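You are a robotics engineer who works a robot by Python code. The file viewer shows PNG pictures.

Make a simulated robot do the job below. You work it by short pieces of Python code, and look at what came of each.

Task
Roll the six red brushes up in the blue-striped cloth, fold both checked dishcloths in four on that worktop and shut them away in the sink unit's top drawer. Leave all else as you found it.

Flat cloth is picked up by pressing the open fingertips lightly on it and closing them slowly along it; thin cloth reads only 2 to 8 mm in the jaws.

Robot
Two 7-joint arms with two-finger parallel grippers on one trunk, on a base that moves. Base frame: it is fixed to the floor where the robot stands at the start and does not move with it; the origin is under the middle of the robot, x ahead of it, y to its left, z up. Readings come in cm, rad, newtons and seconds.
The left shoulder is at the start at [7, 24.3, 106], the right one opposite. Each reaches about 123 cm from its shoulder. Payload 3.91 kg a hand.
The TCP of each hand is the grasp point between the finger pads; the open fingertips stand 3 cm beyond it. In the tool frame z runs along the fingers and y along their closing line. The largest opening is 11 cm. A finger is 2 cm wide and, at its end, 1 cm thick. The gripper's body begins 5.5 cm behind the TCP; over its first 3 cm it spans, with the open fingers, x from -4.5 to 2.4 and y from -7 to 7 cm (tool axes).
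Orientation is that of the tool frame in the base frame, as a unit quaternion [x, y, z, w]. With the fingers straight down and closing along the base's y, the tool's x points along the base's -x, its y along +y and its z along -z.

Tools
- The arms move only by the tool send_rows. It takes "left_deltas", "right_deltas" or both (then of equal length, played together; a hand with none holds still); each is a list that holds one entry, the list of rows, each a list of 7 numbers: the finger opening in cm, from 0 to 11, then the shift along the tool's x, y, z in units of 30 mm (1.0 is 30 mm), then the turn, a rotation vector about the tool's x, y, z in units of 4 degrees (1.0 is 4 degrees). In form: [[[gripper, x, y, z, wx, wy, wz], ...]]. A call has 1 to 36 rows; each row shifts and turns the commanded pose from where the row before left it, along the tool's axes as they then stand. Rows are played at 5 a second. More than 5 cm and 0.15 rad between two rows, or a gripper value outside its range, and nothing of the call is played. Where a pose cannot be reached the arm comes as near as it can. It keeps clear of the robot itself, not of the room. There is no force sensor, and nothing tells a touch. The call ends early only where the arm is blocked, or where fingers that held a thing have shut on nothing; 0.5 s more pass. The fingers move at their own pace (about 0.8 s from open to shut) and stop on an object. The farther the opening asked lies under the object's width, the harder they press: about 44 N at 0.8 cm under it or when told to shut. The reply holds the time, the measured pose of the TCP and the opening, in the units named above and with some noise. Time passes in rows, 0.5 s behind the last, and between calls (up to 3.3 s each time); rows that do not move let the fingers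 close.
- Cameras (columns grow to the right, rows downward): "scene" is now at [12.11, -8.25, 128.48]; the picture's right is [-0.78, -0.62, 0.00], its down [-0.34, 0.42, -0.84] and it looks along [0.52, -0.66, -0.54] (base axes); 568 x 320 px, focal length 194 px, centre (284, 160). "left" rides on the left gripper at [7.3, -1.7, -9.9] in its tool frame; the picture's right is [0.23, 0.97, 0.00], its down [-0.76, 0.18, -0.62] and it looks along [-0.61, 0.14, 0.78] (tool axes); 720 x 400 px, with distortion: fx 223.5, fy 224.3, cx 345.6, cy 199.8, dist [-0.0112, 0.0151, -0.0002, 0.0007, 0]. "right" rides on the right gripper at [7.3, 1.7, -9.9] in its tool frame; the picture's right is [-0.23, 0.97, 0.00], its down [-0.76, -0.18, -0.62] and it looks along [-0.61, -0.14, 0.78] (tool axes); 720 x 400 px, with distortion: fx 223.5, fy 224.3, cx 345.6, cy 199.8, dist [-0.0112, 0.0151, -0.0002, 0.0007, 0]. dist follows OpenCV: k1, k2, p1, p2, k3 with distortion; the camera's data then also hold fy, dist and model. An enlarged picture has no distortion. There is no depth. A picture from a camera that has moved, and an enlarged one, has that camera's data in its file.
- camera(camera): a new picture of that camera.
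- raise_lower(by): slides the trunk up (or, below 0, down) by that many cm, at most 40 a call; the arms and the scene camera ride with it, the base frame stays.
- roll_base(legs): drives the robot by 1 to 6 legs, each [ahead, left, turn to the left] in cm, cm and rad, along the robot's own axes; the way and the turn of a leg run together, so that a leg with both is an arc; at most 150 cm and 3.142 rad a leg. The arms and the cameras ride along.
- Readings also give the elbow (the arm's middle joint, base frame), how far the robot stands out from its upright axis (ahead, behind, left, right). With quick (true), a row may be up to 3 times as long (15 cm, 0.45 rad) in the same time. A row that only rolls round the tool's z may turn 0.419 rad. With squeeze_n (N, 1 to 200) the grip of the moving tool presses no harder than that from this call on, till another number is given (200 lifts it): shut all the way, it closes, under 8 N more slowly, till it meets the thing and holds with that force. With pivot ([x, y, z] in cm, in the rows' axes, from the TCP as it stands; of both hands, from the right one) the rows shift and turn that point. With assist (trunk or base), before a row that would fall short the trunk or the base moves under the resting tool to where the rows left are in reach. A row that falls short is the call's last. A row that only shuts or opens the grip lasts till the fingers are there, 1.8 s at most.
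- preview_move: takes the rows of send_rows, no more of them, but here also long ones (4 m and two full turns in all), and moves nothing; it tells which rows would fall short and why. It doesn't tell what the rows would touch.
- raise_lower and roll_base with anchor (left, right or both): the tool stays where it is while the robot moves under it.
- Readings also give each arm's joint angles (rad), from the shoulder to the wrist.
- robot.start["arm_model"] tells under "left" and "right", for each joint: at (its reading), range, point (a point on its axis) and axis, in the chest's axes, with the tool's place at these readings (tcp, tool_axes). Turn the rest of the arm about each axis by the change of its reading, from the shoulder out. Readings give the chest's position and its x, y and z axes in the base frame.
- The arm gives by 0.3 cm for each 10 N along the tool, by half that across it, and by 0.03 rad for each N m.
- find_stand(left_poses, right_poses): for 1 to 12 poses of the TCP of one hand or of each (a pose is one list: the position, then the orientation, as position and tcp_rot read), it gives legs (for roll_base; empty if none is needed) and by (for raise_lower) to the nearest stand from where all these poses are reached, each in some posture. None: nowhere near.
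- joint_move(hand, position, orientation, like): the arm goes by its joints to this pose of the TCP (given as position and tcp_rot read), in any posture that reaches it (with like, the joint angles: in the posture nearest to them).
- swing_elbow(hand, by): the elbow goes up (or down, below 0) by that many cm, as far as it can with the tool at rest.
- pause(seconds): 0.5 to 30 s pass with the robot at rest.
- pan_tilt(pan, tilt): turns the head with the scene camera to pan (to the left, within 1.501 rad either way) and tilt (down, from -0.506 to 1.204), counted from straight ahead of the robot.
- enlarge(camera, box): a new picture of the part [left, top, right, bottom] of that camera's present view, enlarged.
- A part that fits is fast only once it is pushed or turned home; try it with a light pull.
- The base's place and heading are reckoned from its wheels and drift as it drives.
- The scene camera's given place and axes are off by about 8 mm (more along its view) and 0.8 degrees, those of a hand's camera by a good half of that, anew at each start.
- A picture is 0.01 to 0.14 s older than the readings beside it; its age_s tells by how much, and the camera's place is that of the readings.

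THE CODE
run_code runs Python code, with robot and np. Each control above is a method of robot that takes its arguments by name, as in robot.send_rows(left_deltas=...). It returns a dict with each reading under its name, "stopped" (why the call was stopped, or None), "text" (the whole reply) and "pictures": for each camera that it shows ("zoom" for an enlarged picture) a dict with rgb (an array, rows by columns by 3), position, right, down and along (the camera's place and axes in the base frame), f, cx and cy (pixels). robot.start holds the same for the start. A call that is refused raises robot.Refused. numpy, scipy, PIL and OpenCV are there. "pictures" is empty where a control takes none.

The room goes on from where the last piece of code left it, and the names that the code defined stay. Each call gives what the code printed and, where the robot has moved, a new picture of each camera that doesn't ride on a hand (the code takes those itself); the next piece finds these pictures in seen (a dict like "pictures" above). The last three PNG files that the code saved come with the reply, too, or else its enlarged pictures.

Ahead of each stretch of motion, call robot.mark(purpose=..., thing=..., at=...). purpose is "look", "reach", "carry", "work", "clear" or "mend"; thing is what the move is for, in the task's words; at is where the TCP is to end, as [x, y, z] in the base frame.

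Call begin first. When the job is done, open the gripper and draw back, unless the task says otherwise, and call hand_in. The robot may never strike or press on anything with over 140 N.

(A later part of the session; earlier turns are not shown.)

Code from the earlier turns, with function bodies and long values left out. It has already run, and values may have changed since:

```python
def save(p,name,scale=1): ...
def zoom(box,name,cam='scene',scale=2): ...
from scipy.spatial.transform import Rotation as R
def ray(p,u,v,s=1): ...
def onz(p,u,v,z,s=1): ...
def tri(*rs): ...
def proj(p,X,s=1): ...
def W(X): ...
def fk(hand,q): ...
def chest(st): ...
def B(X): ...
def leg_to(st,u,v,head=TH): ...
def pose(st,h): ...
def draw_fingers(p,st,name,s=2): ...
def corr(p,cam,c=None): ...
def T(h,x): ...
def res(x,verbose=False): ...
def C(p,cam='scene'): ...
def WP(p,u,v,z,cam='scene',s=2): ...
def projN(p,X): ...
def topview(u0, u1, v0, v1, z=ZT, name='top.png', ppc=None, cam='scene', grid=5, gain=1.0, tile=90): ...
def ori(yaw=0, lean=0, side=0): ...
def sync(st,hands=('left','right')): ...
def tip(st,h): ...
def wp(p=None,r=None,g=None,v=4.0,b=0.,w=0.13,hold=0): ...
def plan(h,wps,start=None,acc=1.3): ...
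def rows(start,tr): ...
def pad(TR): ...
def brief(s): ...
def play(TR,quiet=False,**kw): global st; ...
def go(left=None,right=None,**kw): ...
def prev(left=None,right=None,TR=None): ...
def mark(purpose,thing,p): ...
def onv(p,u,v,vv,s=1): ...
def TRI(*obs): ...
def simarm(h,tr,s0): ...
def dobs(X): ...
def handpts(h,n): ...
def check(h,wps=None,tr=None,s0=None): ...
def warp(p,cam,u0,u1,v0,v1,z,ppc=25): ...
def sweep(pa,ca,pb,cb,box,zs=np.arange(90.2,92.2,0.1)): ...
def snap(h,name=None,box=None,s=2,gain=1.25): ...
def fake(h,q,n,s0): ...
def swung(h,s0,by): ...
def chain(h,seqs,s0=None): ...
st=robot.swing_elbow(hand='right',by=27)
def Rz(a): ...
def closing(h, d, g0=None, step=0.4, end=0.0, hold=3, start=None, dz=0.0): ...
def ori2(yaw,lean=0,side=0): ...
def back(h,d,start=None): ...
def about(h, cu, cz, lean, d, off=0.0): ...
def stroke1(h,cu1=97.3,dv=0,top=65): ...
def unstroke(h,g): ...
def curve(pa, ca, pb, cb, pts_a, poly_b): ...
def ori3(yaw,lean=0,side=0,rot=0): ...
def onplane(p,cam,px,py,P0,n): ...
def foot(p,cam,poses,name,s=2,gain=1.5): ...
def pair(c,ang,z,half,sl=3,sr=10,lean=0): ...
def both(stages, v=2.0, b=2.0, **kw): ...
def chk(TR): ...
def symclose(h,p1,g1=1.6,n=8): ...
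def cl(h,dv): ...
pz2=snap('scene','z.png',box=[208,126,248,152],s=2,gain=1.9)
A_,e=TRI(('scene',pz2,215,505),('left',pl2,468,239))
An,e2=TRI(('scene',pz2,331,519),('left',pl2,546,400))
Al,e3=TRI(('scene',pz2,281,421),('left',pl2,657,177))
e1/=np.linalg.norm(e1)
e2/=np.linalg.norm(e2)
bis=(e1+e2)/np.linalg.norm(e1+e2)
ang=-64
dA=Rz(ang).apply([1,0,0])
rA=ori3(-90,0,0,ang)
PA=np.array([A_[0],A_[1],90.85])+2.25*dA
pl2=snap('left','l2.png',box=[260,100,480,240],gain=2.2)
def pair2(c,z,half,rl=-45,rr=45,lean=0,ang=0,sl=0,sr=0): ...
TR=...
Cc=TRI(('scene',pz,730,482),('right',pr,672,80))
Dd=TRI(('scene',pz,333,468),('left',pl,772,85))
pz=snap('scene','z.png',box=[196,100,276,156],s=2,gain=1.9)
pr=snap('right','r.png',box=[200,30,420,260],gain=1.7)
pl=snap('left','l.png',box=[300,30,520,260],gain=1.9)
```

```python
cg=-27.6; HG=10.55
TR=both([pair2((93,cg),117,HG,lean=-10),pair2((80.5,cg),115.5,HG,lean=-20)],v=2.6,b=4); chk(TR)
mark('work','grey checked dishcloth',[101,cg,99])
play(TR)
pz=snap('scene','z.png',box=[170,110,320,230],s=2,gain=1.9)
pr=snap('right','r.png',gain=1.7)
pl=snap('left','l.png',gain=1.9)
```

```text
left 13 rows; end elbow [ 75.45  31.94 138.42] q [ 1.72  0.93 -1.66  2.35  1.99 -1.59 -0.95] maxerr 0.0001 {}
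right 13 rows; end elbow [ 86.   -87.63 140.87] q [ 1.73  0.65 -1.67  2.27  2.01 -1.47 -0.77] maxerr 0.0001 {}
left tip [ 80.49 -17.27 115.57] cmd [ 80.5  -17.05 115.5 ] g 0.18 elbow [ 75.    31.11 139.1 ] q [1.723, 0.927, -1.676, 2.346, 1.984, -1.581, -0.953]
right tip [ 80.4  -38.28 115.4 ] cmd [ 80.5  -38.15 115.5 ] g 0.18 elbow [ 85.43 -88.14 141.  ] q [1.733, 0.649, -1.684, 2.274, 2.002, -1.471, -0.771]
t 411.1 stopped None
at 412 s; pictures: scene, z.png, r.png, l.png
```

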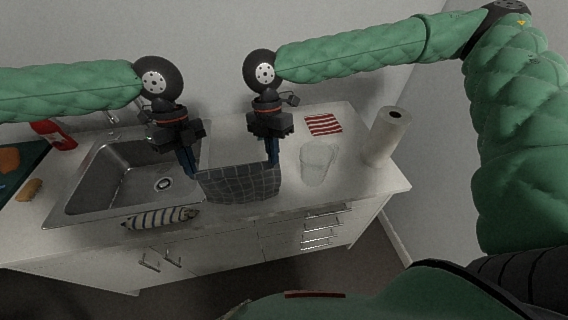

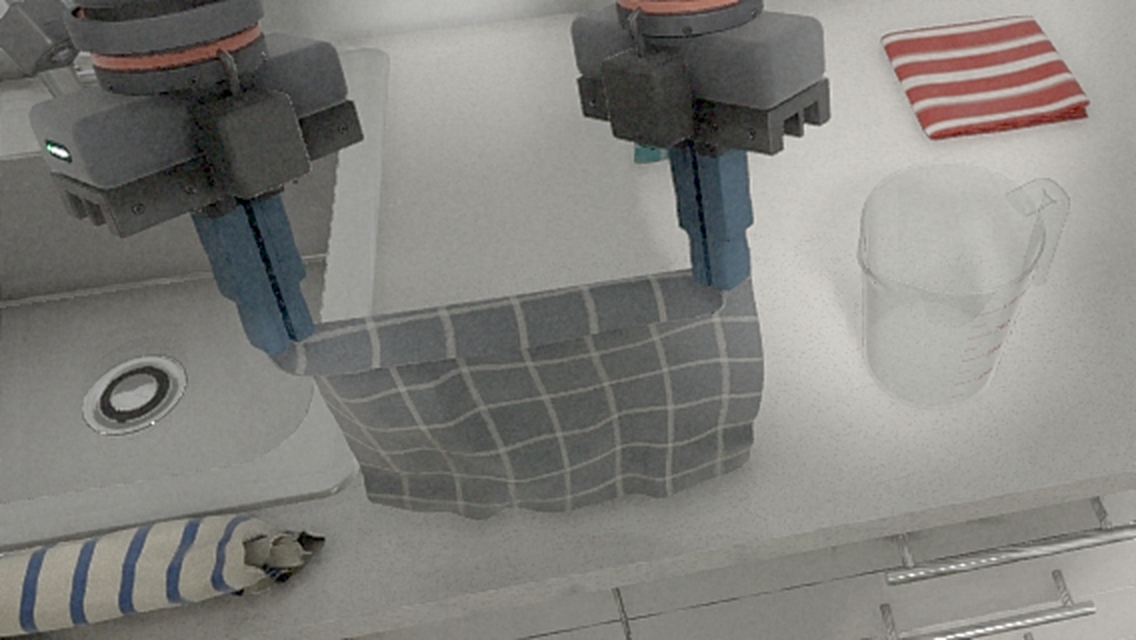

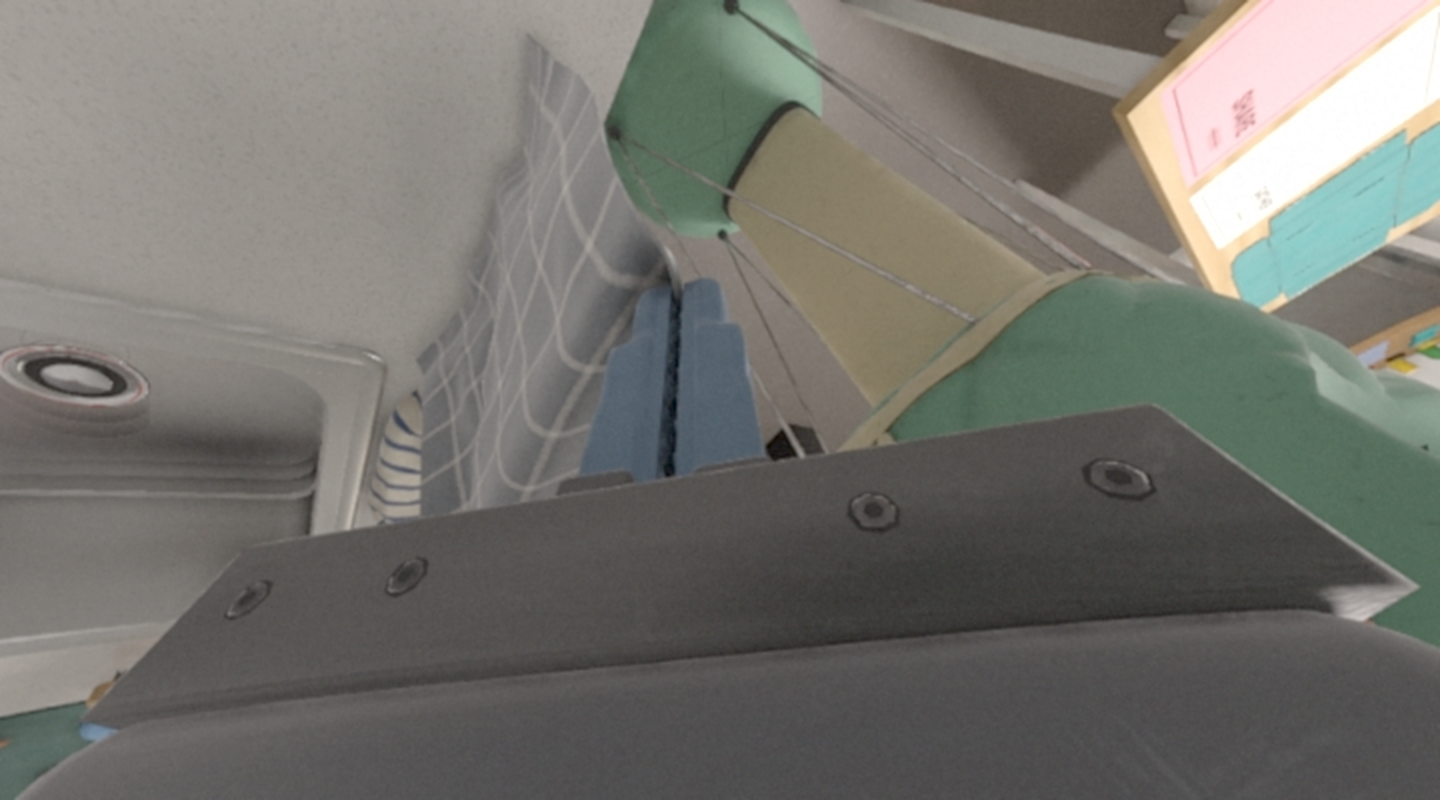

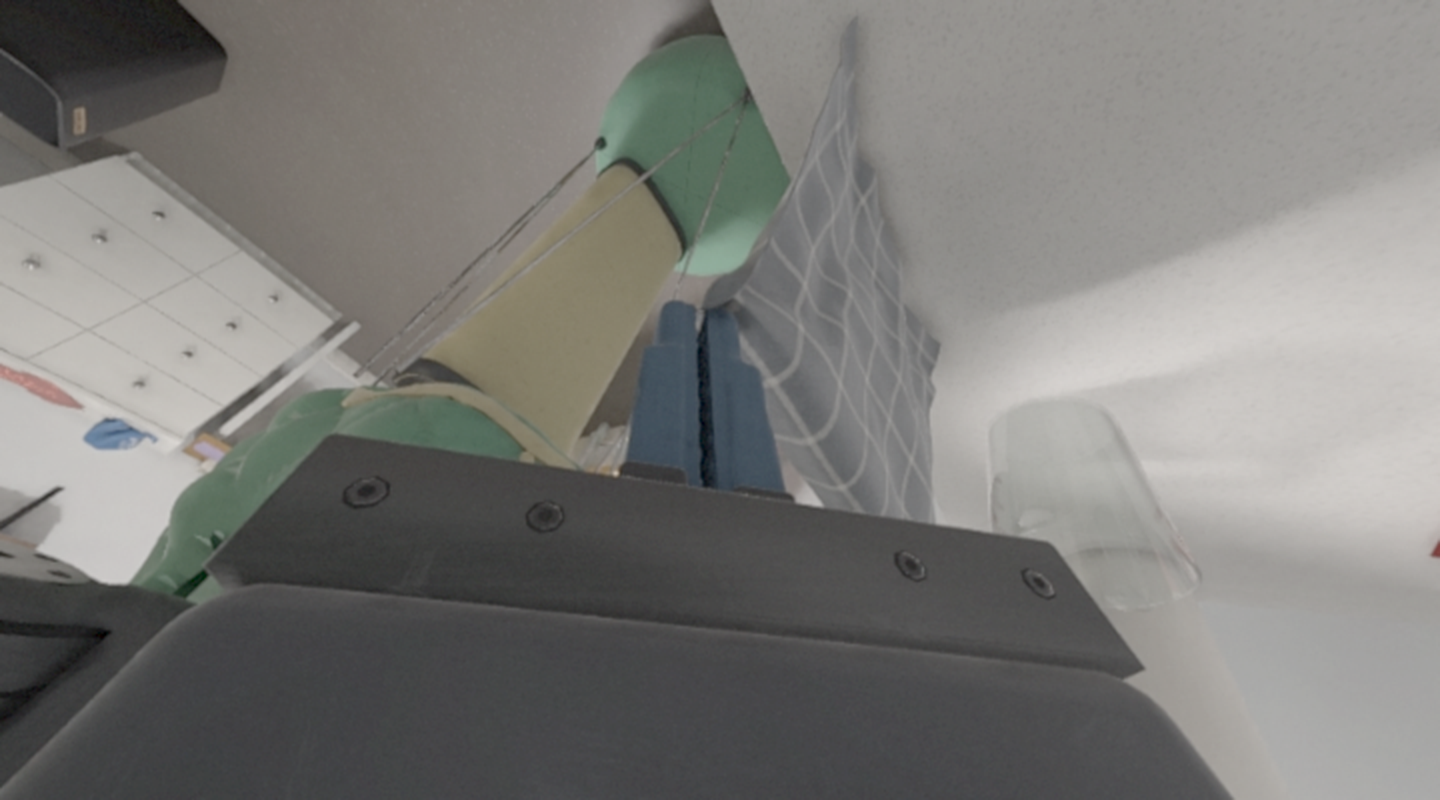

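```python
HG=10.48
TR=both([pair2((85,cg),112.6,HG,lean=-24),pair2((103,cg),99,HG,lean=-30)],v=1.8,b=3); chk(TR)
play(TR)
pz=snap('scene','z.png',box=[195,135,305,215],s=2,gain=1.9)
pr=snap('right','r.png',gain=1.7)
pl=snap('left','l.png',gain=1.9)
```

```text
left 17 rows; end elbow [ 84.31  22.32 130.27] q [ 1.51  0.69 -1.78  1.69  1.93 -1.63 -1.39] maxerr 0.0001 {}
right 17 rows; end elbow [ 90.1  -80.38 130.52] q [ 1.51  0.5  -1.78  1.63  1.98 -1.57 -1.27] maxerr 0.0001 {'arm-roll': 7.2}
left tip [102.93 -17.19  98.99] cmd [103.   -17.12  99.  ] g 0.18 elbow [ 83.82  21.89 130.4 ] q [1.504, 0.695, -1.763, 1.7, 1.918, -1.635, -1.375]
right tip [102.96 -38.15  98.96] cmd [103.   -38.08  99.  ] g 0.18 elbow [ 89.59 -81.21 130.4 ] q [1.511, 0.503, -1.77, 1.641, 1.962, -1.571, -1.25]
t 416.7 stopped None
at 417 s; pictures: scene, z.png, r.png, l.png
```

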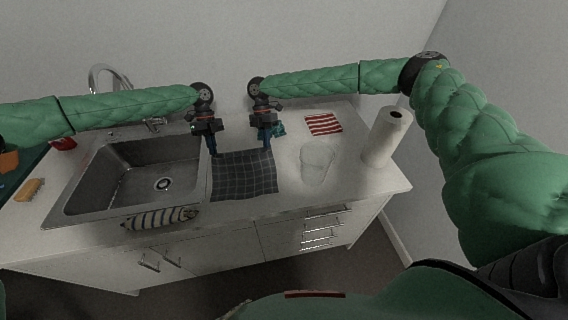

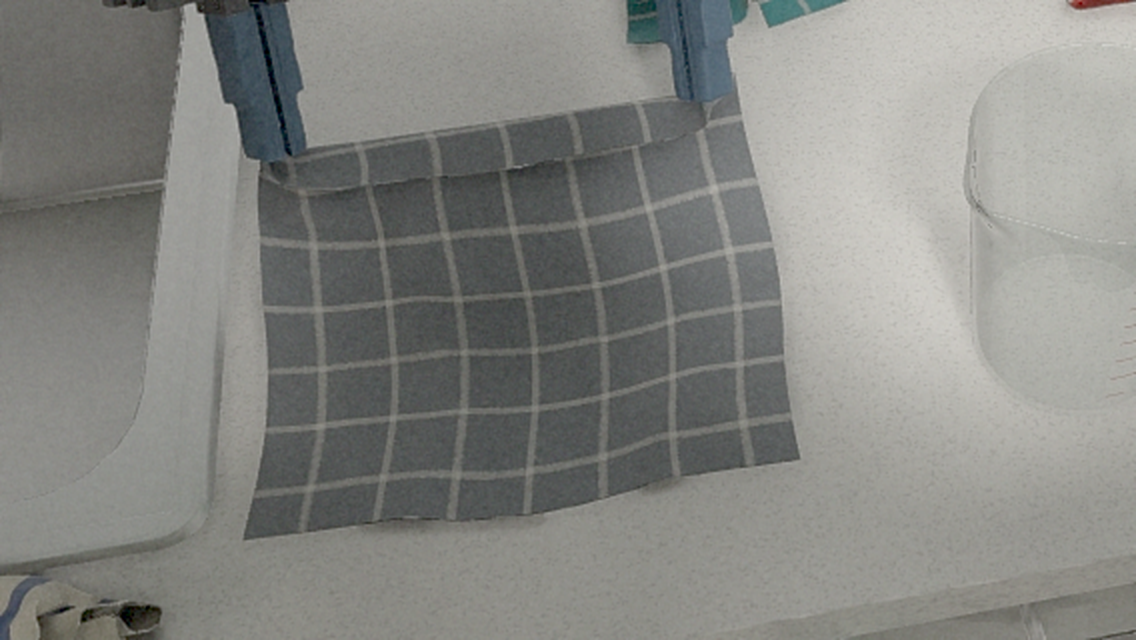

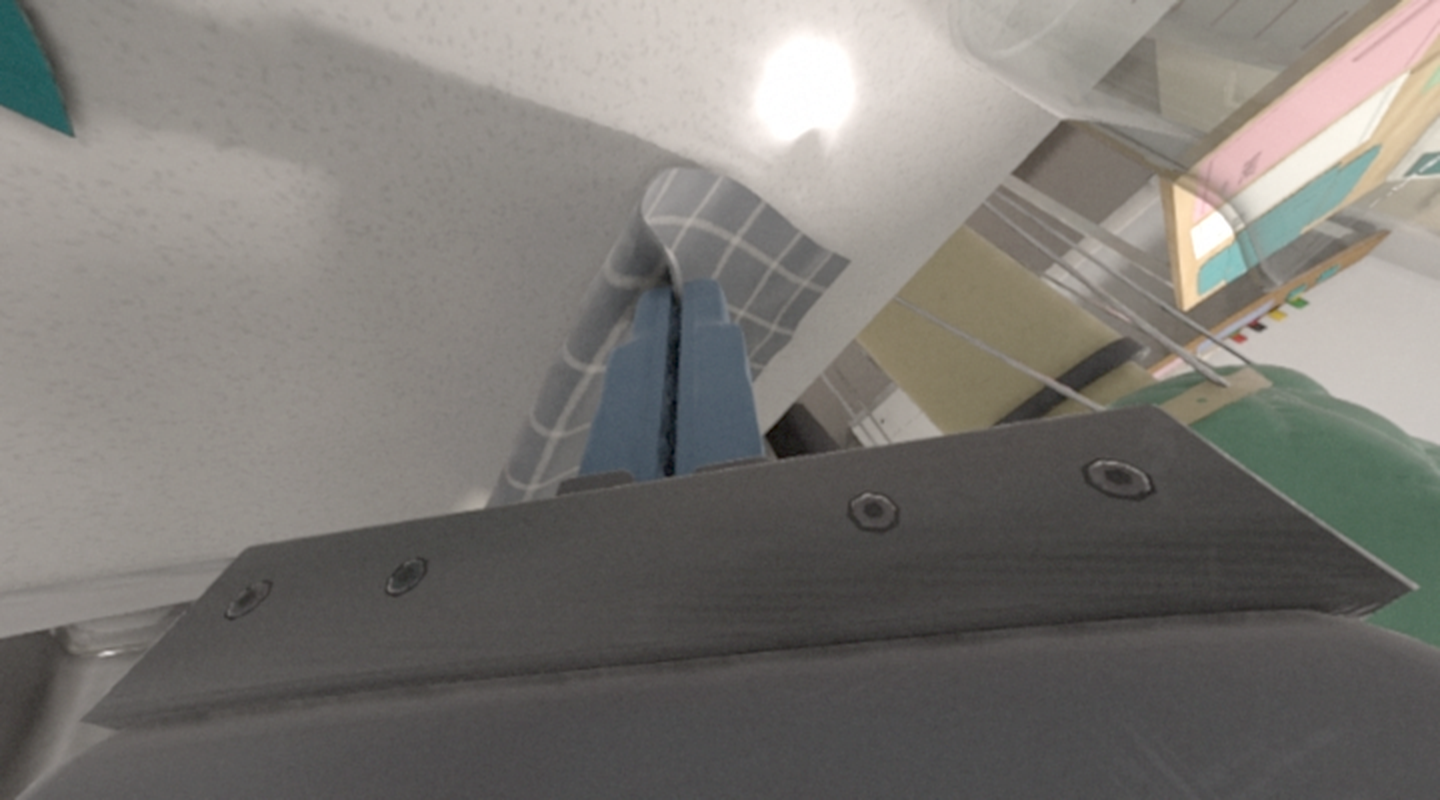

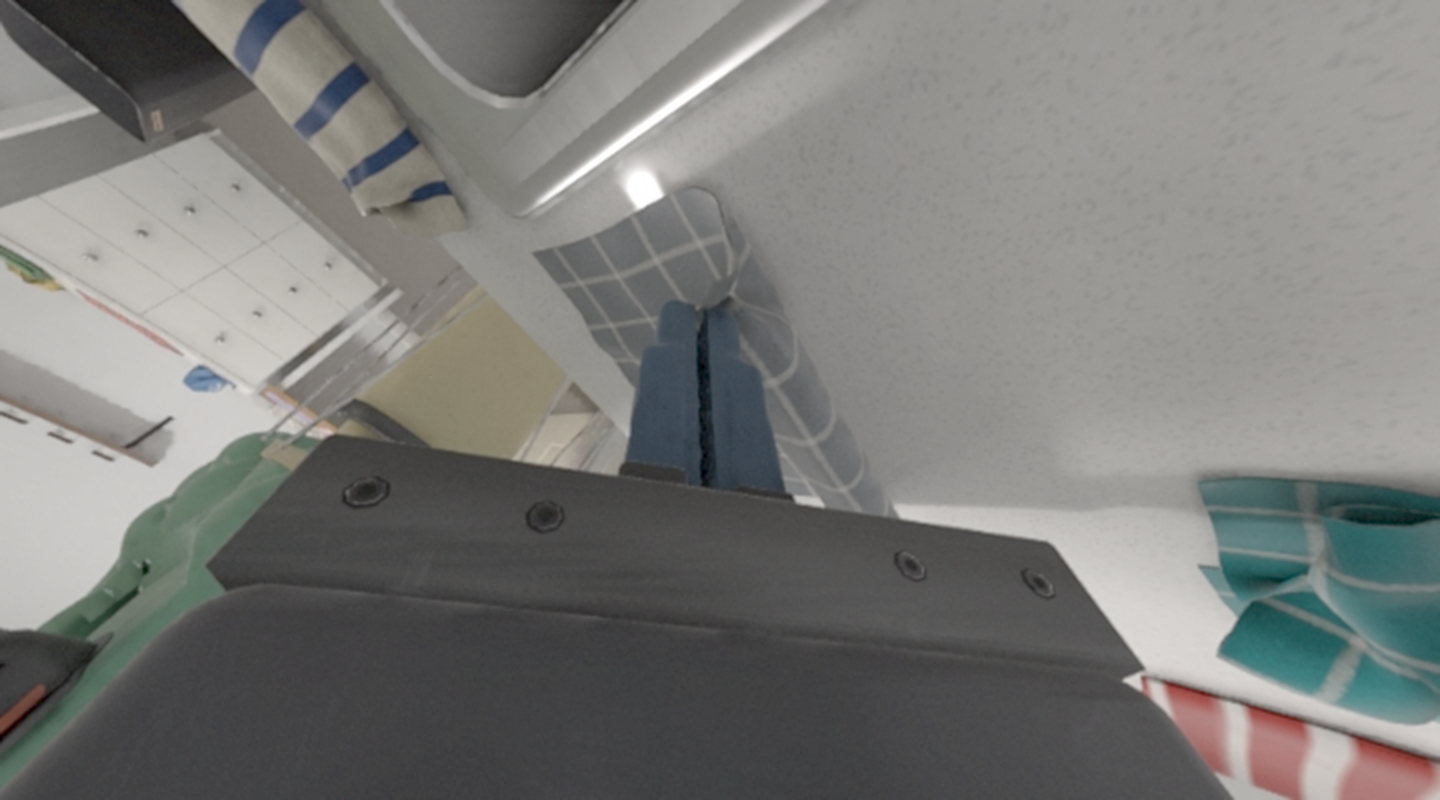

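```python
cL=WP(pz,244,539,91.15); cR=WP(pz,800,458,91.15); print(cL,cR,np.linalg.norm(cL-cR))
print(TRI(('scene',pz,244,539),('left',pl,534,252)),TRI(('scene',pz,800,458),('right',pr,850,259)))
for px,py in ((256,496),(265,431),(268,371),(795,417),(784,358),(779,304),(528,514)): print(np.round(WP(pz,px,py,91.15),1),end=' ')
```

```text
[ 86.39 -14.39  91.15] [ 85.94 -40.    91.15] 25.614384802705576
(array([ 86.49, -14.4 ,  91.01]), [0.06, 0.06]) (array([ 86.06, -39.96,  90.97]), [0.06, 0.06])
[ 88.6 -14.8  91.2] [ 92.2 -15.   91.2] [ 95.7 -14.9  91.2] [ 88.2 -40.1  91.2] [ 91.8 -40.2  91.2] [ 95.1 -40.4  91.2] [ 85.3 -27.2  91.2]
at 417 s; pictures: none, as the robot has not moved
```

```python
def pairE(pl_,pr_,z,lean=0,rl=-45,rr=45):
    T=R.from_euler('y',-lean,degrees=True)
    return (np.array([pl_[0],pl_[1],z]),T*ori3(-90,0,0,rl)),(np.array([pr_[0],pr_[1],z]),T*ori3(90,0,0,rr))
tl=np.array([88.5,-17.2]); tr_=np.array([87.45,-38.12])
TR=both([pair2((99,cg),100,HG,lean=-18),pairE(tl+[4.7,0],tr_+[5.2,0],98.3,-2),pairE(tl+[1.0,0],tr_+[1.0,0],94.6,6),pairE(tl,tr_,91.9,2)],v=1.5,b=3); chk(TR)
mark('work','grey checked dishcloth',[88,cg,92])
play(TR)
pz=snap('scene','z.png',box=[200,145,300,215],s=2,gain=1.9)
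pr=snap('right','r.png',box=[150,40,470,240],gain=1.7)
pl=snap('left','l.png',box=[240,40,560,240],gain=1.9)
```

```text
left 14 rows; end elbow [ 77.17  30.33 127.87] q [ 1.45  0.89 -1.88  2.27  1.2  -1.32 -0.91] maxerr 0.0001 {}
right 14 rows; end elbow [ 87.73 -85.52 129.64] q [ 1.5   0.6  -1.93  2.22  1.23 -1.29 -0.67] maxerr 0.0001 {'hand-jug': 0.0, 'hand-spout': 1.2, 'arm-jug': 6.3, 'arm-roll': 5.7, 'arm-spout': 6.2}
left tip [ 88.4  -17.37  92.02] cmd [ 88.5 -17.2  91.9] g 0.18 elbow [ 76.94  29.32 128.7 ] q [1.457, 0.876, -1.895, 2.267, 1.199, -1.311, -0.902]
right tip [ 87.46 -38.29  91.87] cmd [ 87.45 -38.12  91.9 ] g 0.18 elbow [ 87.11 -85.92 129.9 ] q [1.51, 0.599, -1.95, 2.215, 1.225, -1.283, -0.67]
t 419.9 stopped None
at 420 s; pictures: scene, z.png, r.png, l.png
```

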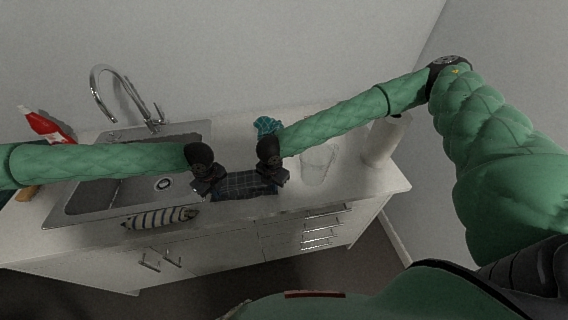

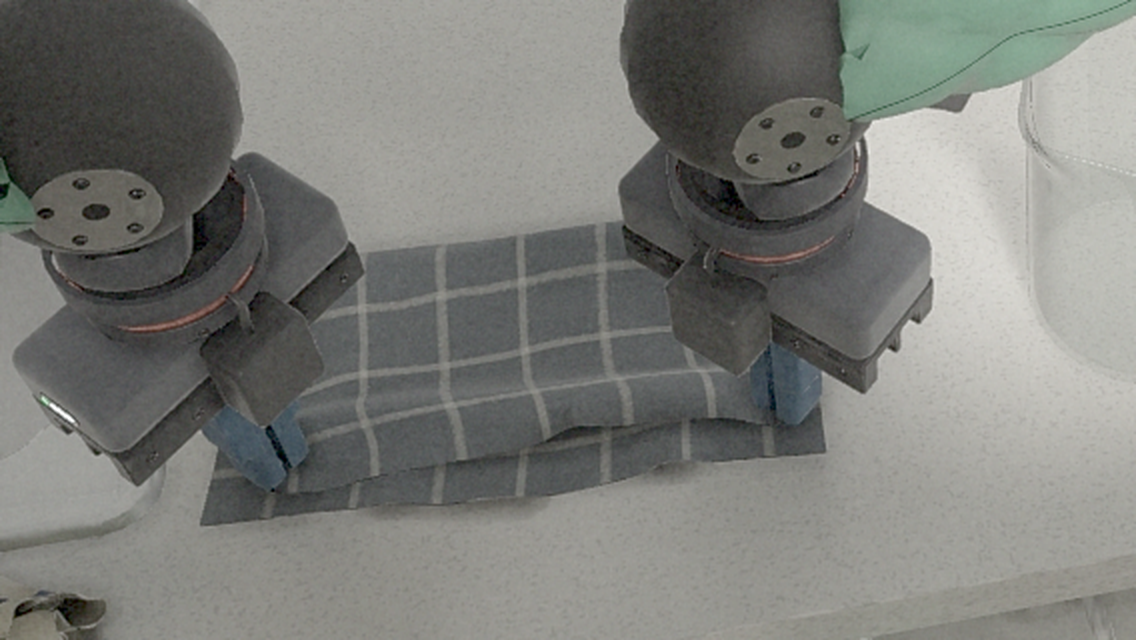

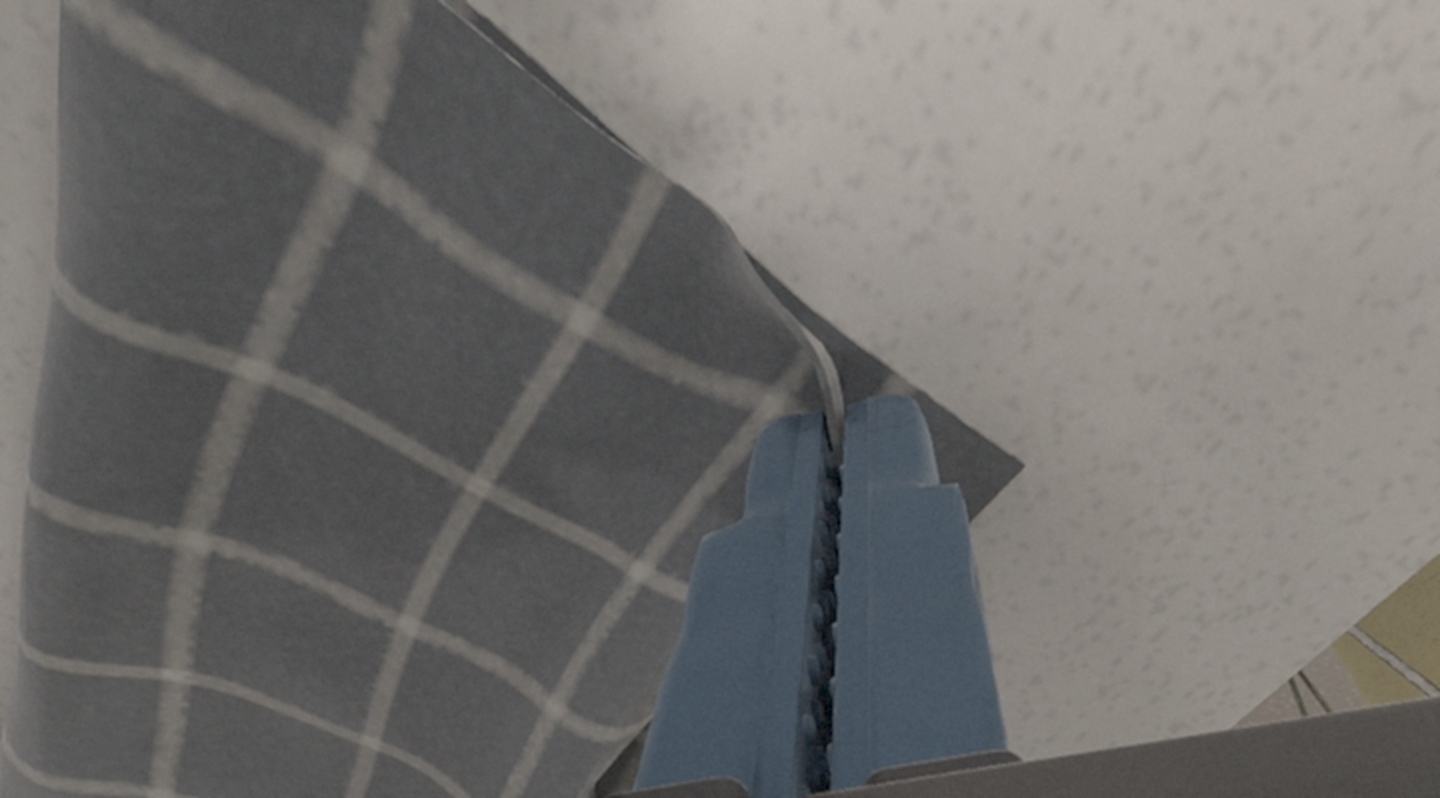

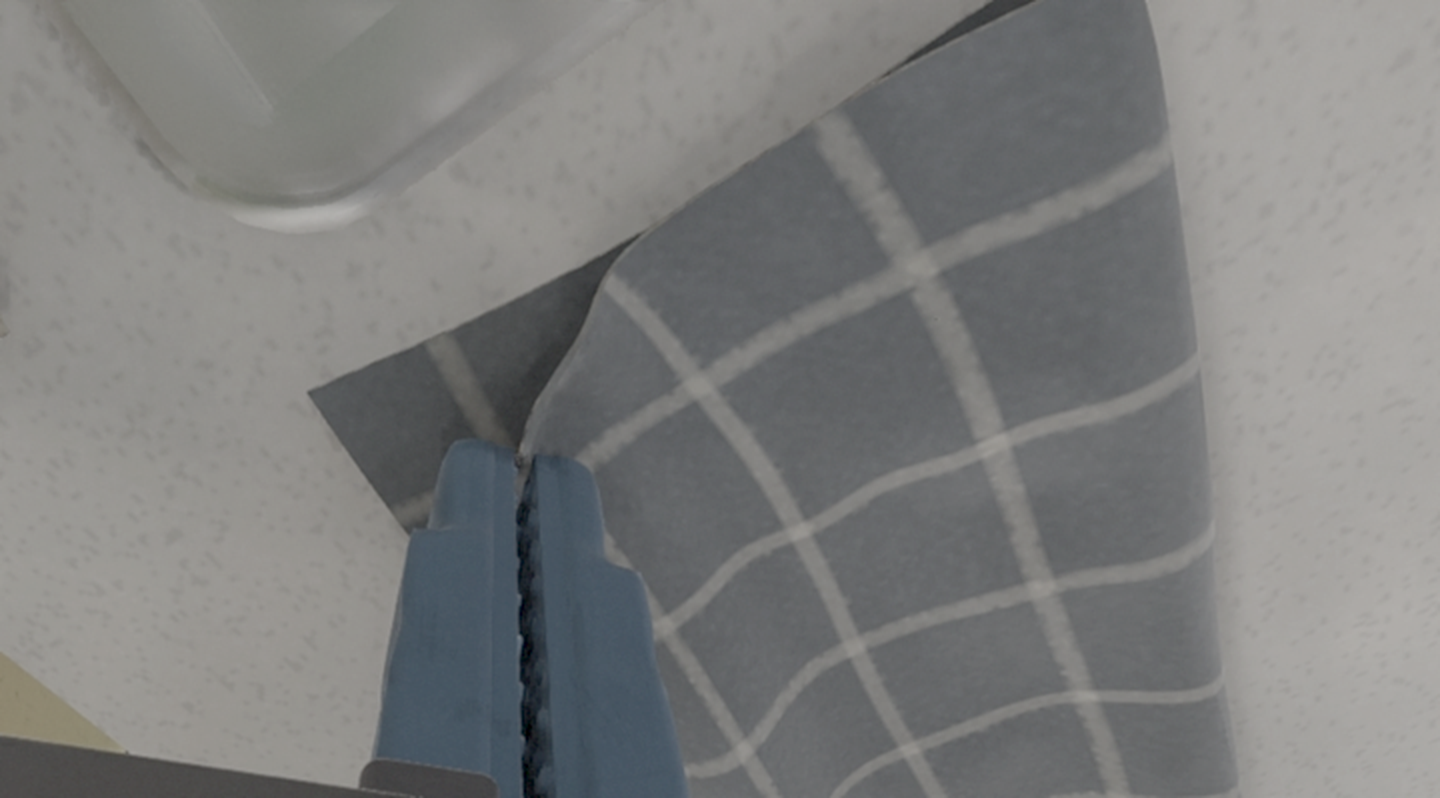

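```python
for k,n in enumerate(TR['right']):
    X,rad=handpts('right',n); d=dobs(X)['jug']-rad; i=int(np.argmin(d)); print(k,np.round(n['p'],1),round(float(d[i]),1),i,np.round(X[i],1),rad[i])
pj=snap('scene','z.png',box=[285,135,350,195],s=2,gain=1.2)
prj=snap('right','r.png',gain=1.2)
```

```text
0 [102.2 -38.1  99.2] 11.0 28 [104.1 -43.7 107.8] 0.0
1 [100.8 -38.1  99.5] 9.6 28 [102.1 -43.7 108.2] 0.0
2 [ 99.4 -38.1  99.7] 8.2 28 [100.1 -43.7 108.5] 0.0
3 [ 97.9 -38.1  99.6] 7.0 28 [ 98.  -43.7 108.4] 0.0
4 [ 96.5 -38.1  99.3] 5.9 28 [ 96.  -43.8 108.1] 0.0
5 [ 95.1 -38.1  98.9] 5.0 28 [ 94.1 -43.8 107.7] 0.0
6 [ 93.7 -38.1  98.5] 4.3 28 [ 92.1 -43.8 107.1] 0.0
7 [ 92.4 -38.1  97.8] 4.0 28 [ 90.4 -43.8 106.4] 0.0
8 [ 91.2 -38.1  97. ] 4.0 28 [ 88.8 -43.8 105.5] 0.0
9 [ 90.1 -38.1  96.1] 3.1 44 [ 94.1 -45.2 110.5] 2.6
10 [ 89.1 -38.1  95. ] 2.1 44 [ 92.4 -45.2 109.6] 2.6
11 [ 88.2 -38.1  93.9] 1.1 44 [ 91.7 -45.2 108.4] 2.6
12 [ 87.7 -38.1  92.6] 0.3 44 [ 91.6 -45.2 107. ] 2.6
13 [ 87.4 -38.1  91.9] 0.0 44 [ 91.6 -45.2 106.3] 2.6
at 420 s; pictures: z.png, r.png
```

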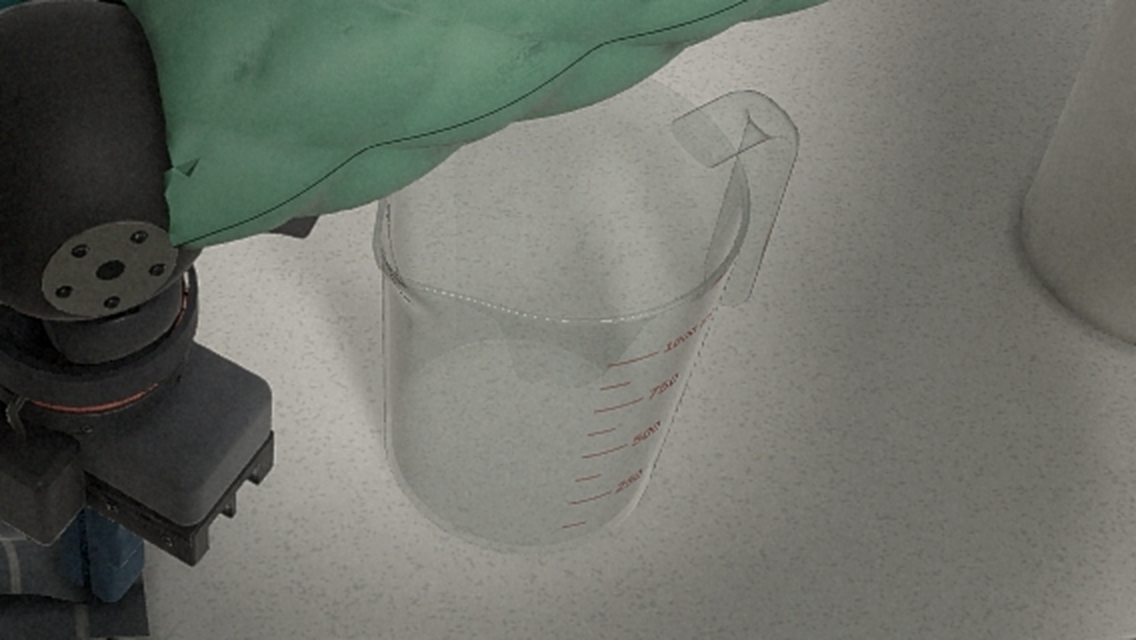

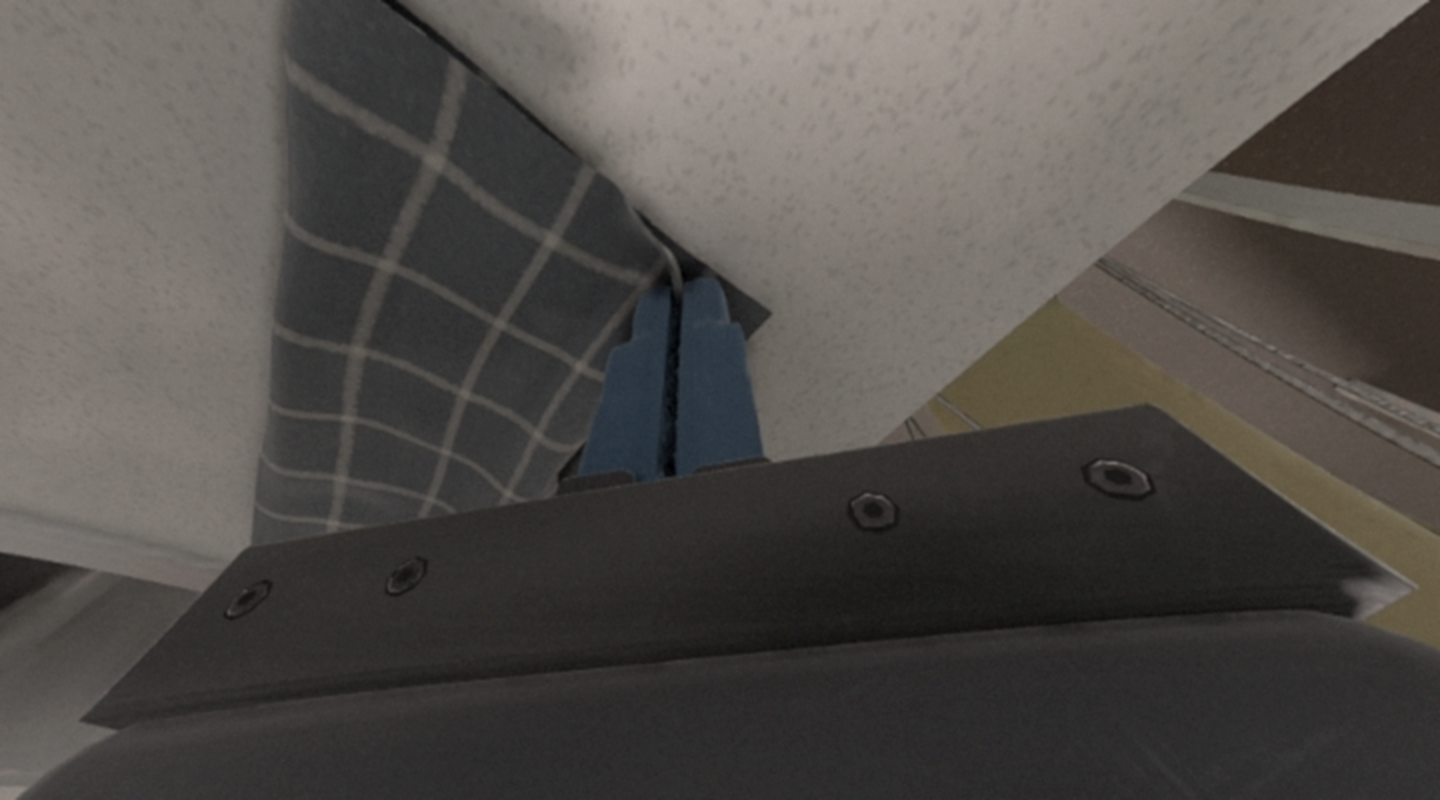

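```python
def minclear(h,tr):
    sim=simarm(h,tr,st); m=99
    for n,(q,pts,e) in zip(tr,sim):
        X,rad=handpts(h,n); t=np.linspace(0,1,12)[:,None]
        F=np.r_[pts[3]+(pts[5]-pts[3])*t,pts[1]+(pts[3]-pts[1])*t]; fr=np.r_[np.linspace(8,4.8,12),np.full(12,9.)]
        for x,r_ in ((X,rad),(F,fr)):
            for k,d in dobs(x).items(): m=min(m,float((d-r_).min()))
    return m,max(s[2] for s in sim)
def safe(TR,lim=1.0,skip=0,**kw):
    chk(TR)
    for h in TR:
        m,e=minclear(h,TR[h][skip:])
        if m<lim or e>0.01: print('NOT PLAYED',h,m,e); return False
    return play(TR,**kw)
rl=ori3(-90,0,0,-45); rr=R.from_euler('x',-6,degrees=True)*ori3(90,0,0,45)
pl_=np.array([87.85,-17.2,91.85]); pr_=np.array([86.55,-38.05,91.9])
dl=Rz(-45).apply([1,0,0]); dr=Rz(45).apply([1,0,0])
wl=[wp(pl_,rl,v=0.5),wp(pl_-dl*0.7,g=1.5,v=0.4),wp(pl_-dl*1.4+[0,0,0.2],g=3.0,v=0.4,hold=1),wp(pl_-dl*1.8+[0,0,4],v=1.5,b=2),wp([100,-15,101],b=5,v=3.5),wp([112,-22,101],ori3(-90,0,0,-20),v=3.5)]
wr=[wp(pr_,rr,v=0.5),wp(pr_-dr*0.7,g=1.5,v=0.4),wp(pr_-dr*1.4+[0,0,0.2],g=3.0,v=0.4,hold=1),wp(pr_-dr*1.4+[0,0,4],v=1.5,b=2),wp([91.5,-38.3,96.0],ori3(90,0,0,90),g=3.6,v=2)]
mark('reach','grey checked dishcloth',[92,-38.7,91])
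safe({'left':plan('left',wl),'right':plan('right',wr)},lim=0.3,skip=1)
pz=snap('scene','z.png',box=[200,145,300,215],s=2,gain=1.9)
pr=snap('right','r.png',box=[170,60,530,260],gain=1.8)
```

```text
left 19 rows; end elbow [ 85.88  20.3  132.71] q [ 1.56  0.64 -1.76  1.74  1.53 -1.39 -0.82] maxerr 0.0001 {}
right 19 rows; end elbow [ 87.71 -85.35 134.66] q [ 1.61  0.6  -1.95  2.15  1.4  -1.25 -1.56] maxerr 0.0001 {'hand-jug': 0.5, 'hand-spout': 1.1, 'arm-jug': 6.3, 'arm-roll': 6.2, 'arm-spout': 6.3}
left tip [112.   -22.16 101.  ] cmd [112. -22. 101.] g 2.97 elbow [ 85.43  19.85 133.4 ] q [1.573, 0.648, -1.765, 1.754, 1.525, -1.381, -0.812]
right tip [ 91.58 -38.5   95.9 ] cmd [ 91.5 -38.3  96. ] g 3.59 elbow [ 87.39 -85.81 134.7 ] q [1.613, 0.595, -1.951, 2.155, 1.382, -1.258, -1.553]
t 424.6 stopped None
at 425 s; pictures: scene, z.png, r.png
```

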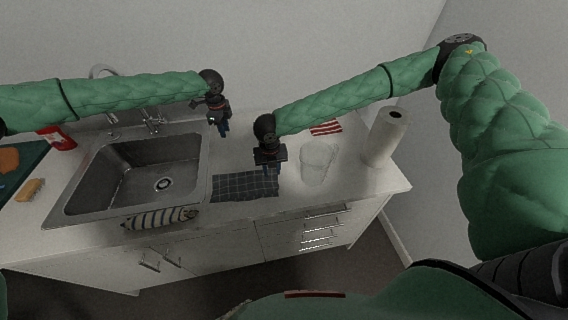

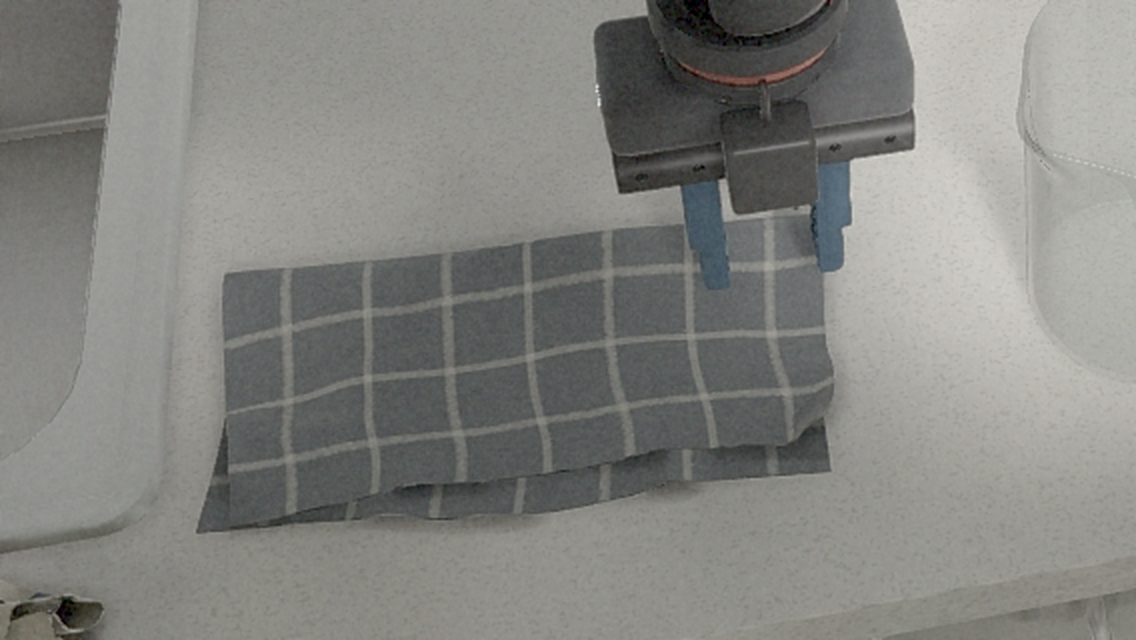

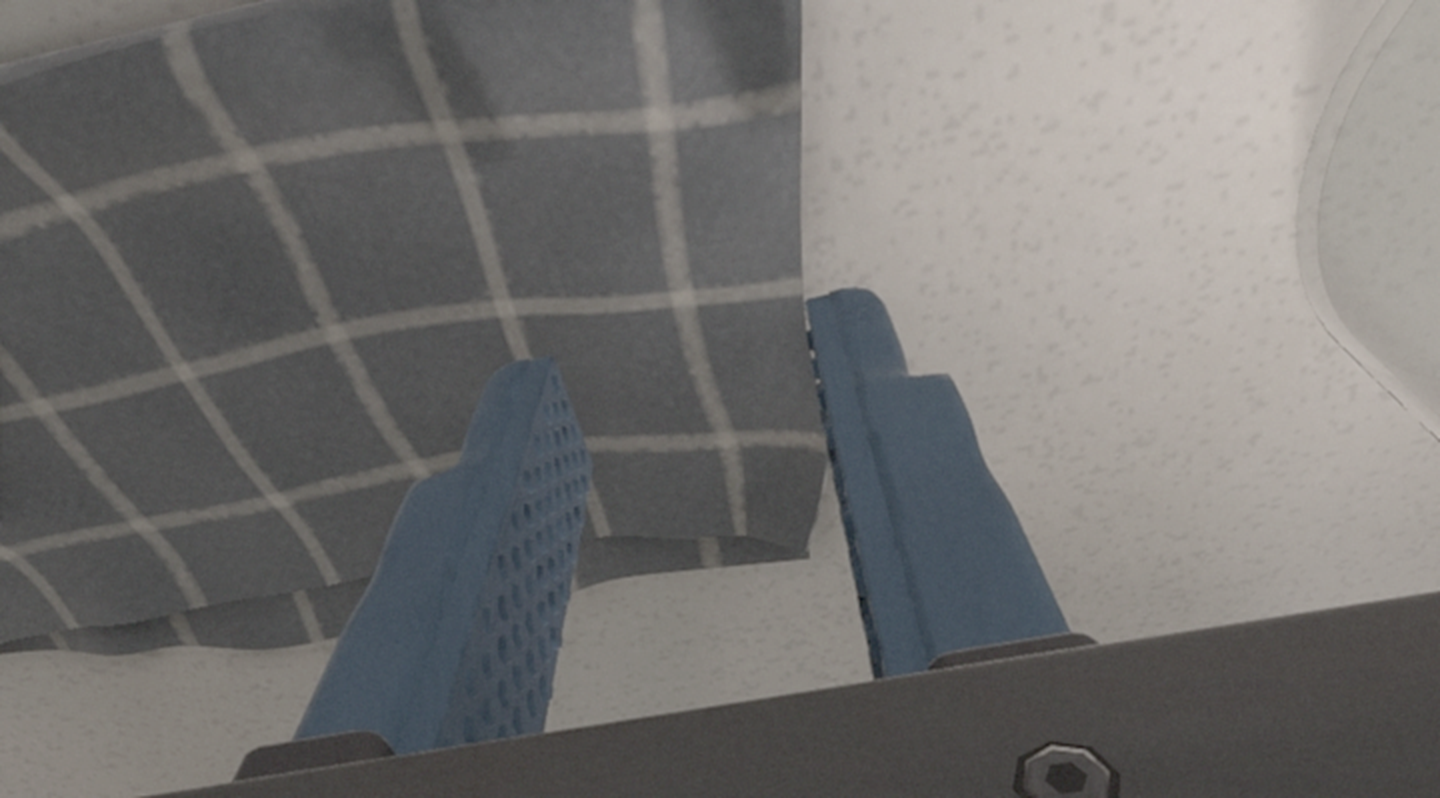

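```python
for nm,a,b in (('edge mid',(824,331),(802,288)),('edge near',(832,381),(824,441)),('low corner',(830,470),(808,557)),('x',(772,333),(682,298)),('x2',(692,340),(506,308)),('x3',(770,266),(660,120)),('x4',(607,270),(250,162))):
    print(nm,TRI(('scene',pz,*a),('right',pr,*b)))
for px,py,z in ((197,532,91.1),(230,527,91.4),(227,413,91.4),(224,346,91.6),(225,273,91.9),(527,242,91.9),(770,217,91.9)): print(np.round(WP(pz,px,py,z),2))
```

```text
edge mid (array([ 90.86, -40.47,  91.33]), [0.05, 0.05])
edge near (array([ 87.83, -40.36,  92.01]), [0.02, 0.02])
low corner (array([ 84.19, -39.6 ,  91.13]), [0.07, 0.07])
x (array([ 91.18, -38.22,  91.35]), [0.08, 0.08])
x2 (array([ 91.65, -34.78,  91.11]), [0.09, 0.09])
x3 (array([ 94.41, -38.63,  91.82]), [0.07, 0.07])
x4 (array([ 95.38, -31.63,  91.97]), [0.03, 0.03])
[ 86.09 -14.41  91.1 ]
[ 85.89 -15.79  91.4 ]
[ 91.35 -15.37  91.4 ]
[ 94.68 -15.11  91.6 ]
[ 98.43 -15.02  91.9 ]
[ 97.68 -28.21  91.9 ]
[ 97.07 -39.08  91.9 ]
at 425 s; pictures: none, as the robot has not moved
```

```python
sync(st,['right'])
rF=R.from_euler('x',5,degrees=True)*ori3(90,0,0,88); dF=Rz(88).apply([1,0,0])
PF=np.array([90.5,-38.95,90.85])
TR={'right':plan('right',[wp(PF+[0,0,2.5],rF,g=3.8,v=1.5,b=1),wp(PF,v=1.0)])}
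if safe(TR,lim=0.5):
    play({'right':closing('right',dF*0.9,step=0.35)})
pr=snap('right','r.png',box=[240,80,460,220],gain=1.8)
pz=snap('scene','z.png',box=[240,160,290,205],s=2,gain=1.9)
```

```text
right 5 rows; end elbow [ 86.59 -87.38 130.78] q [ 1.53  0.64 -1.97  2.15  1.29 -1.15 -1.53] maxerr 0.0001 {'hand-jug': 2.2, 'hand-spout': 2.4, 'arm-jug': 4.5, 'arm-roll': 5.7, 'arm-spout': 4.5}
left tip [111.9  -22.16 101.07] cmd [112. -22. 101.] g 2.97 elbow [ 85.43  19.85 133.5 ] q [1.571, 0.648, -1.765, 1.752, 1.525, -1.381, -0.813]
right tip [ 90.48 -38.9   91.32] cmd [ 90.5  -38.95  90.85] g 3.85 elbow [ 86.09 -87.65 130.7 ] q [1.527, 0.634, -1.963, 2.154, 1.288, -1.168, -1.525]
t 425.9 stopped None
left tip [111.98 -22.16 101.03] cmd [112. -22. 101.] g 2.97 elbow [ 85.43  19.85 133.4 ] q [1.573, 0.648, -1.765, 1.752, 1.527, -1.381, -0.813]
right tip [ 90.6  -37.32  91.26] cmd [ 90.56 -37.33  90.85] g 0.35 elbow [ 86.95 -86.31 130.7 ] q [1.532, 0.604, -1.963, 2.142, 1.3, -1.157, -1.511]
t 428.2 stopped None
at 428 s; pictures: scene, r.png, z.png
```

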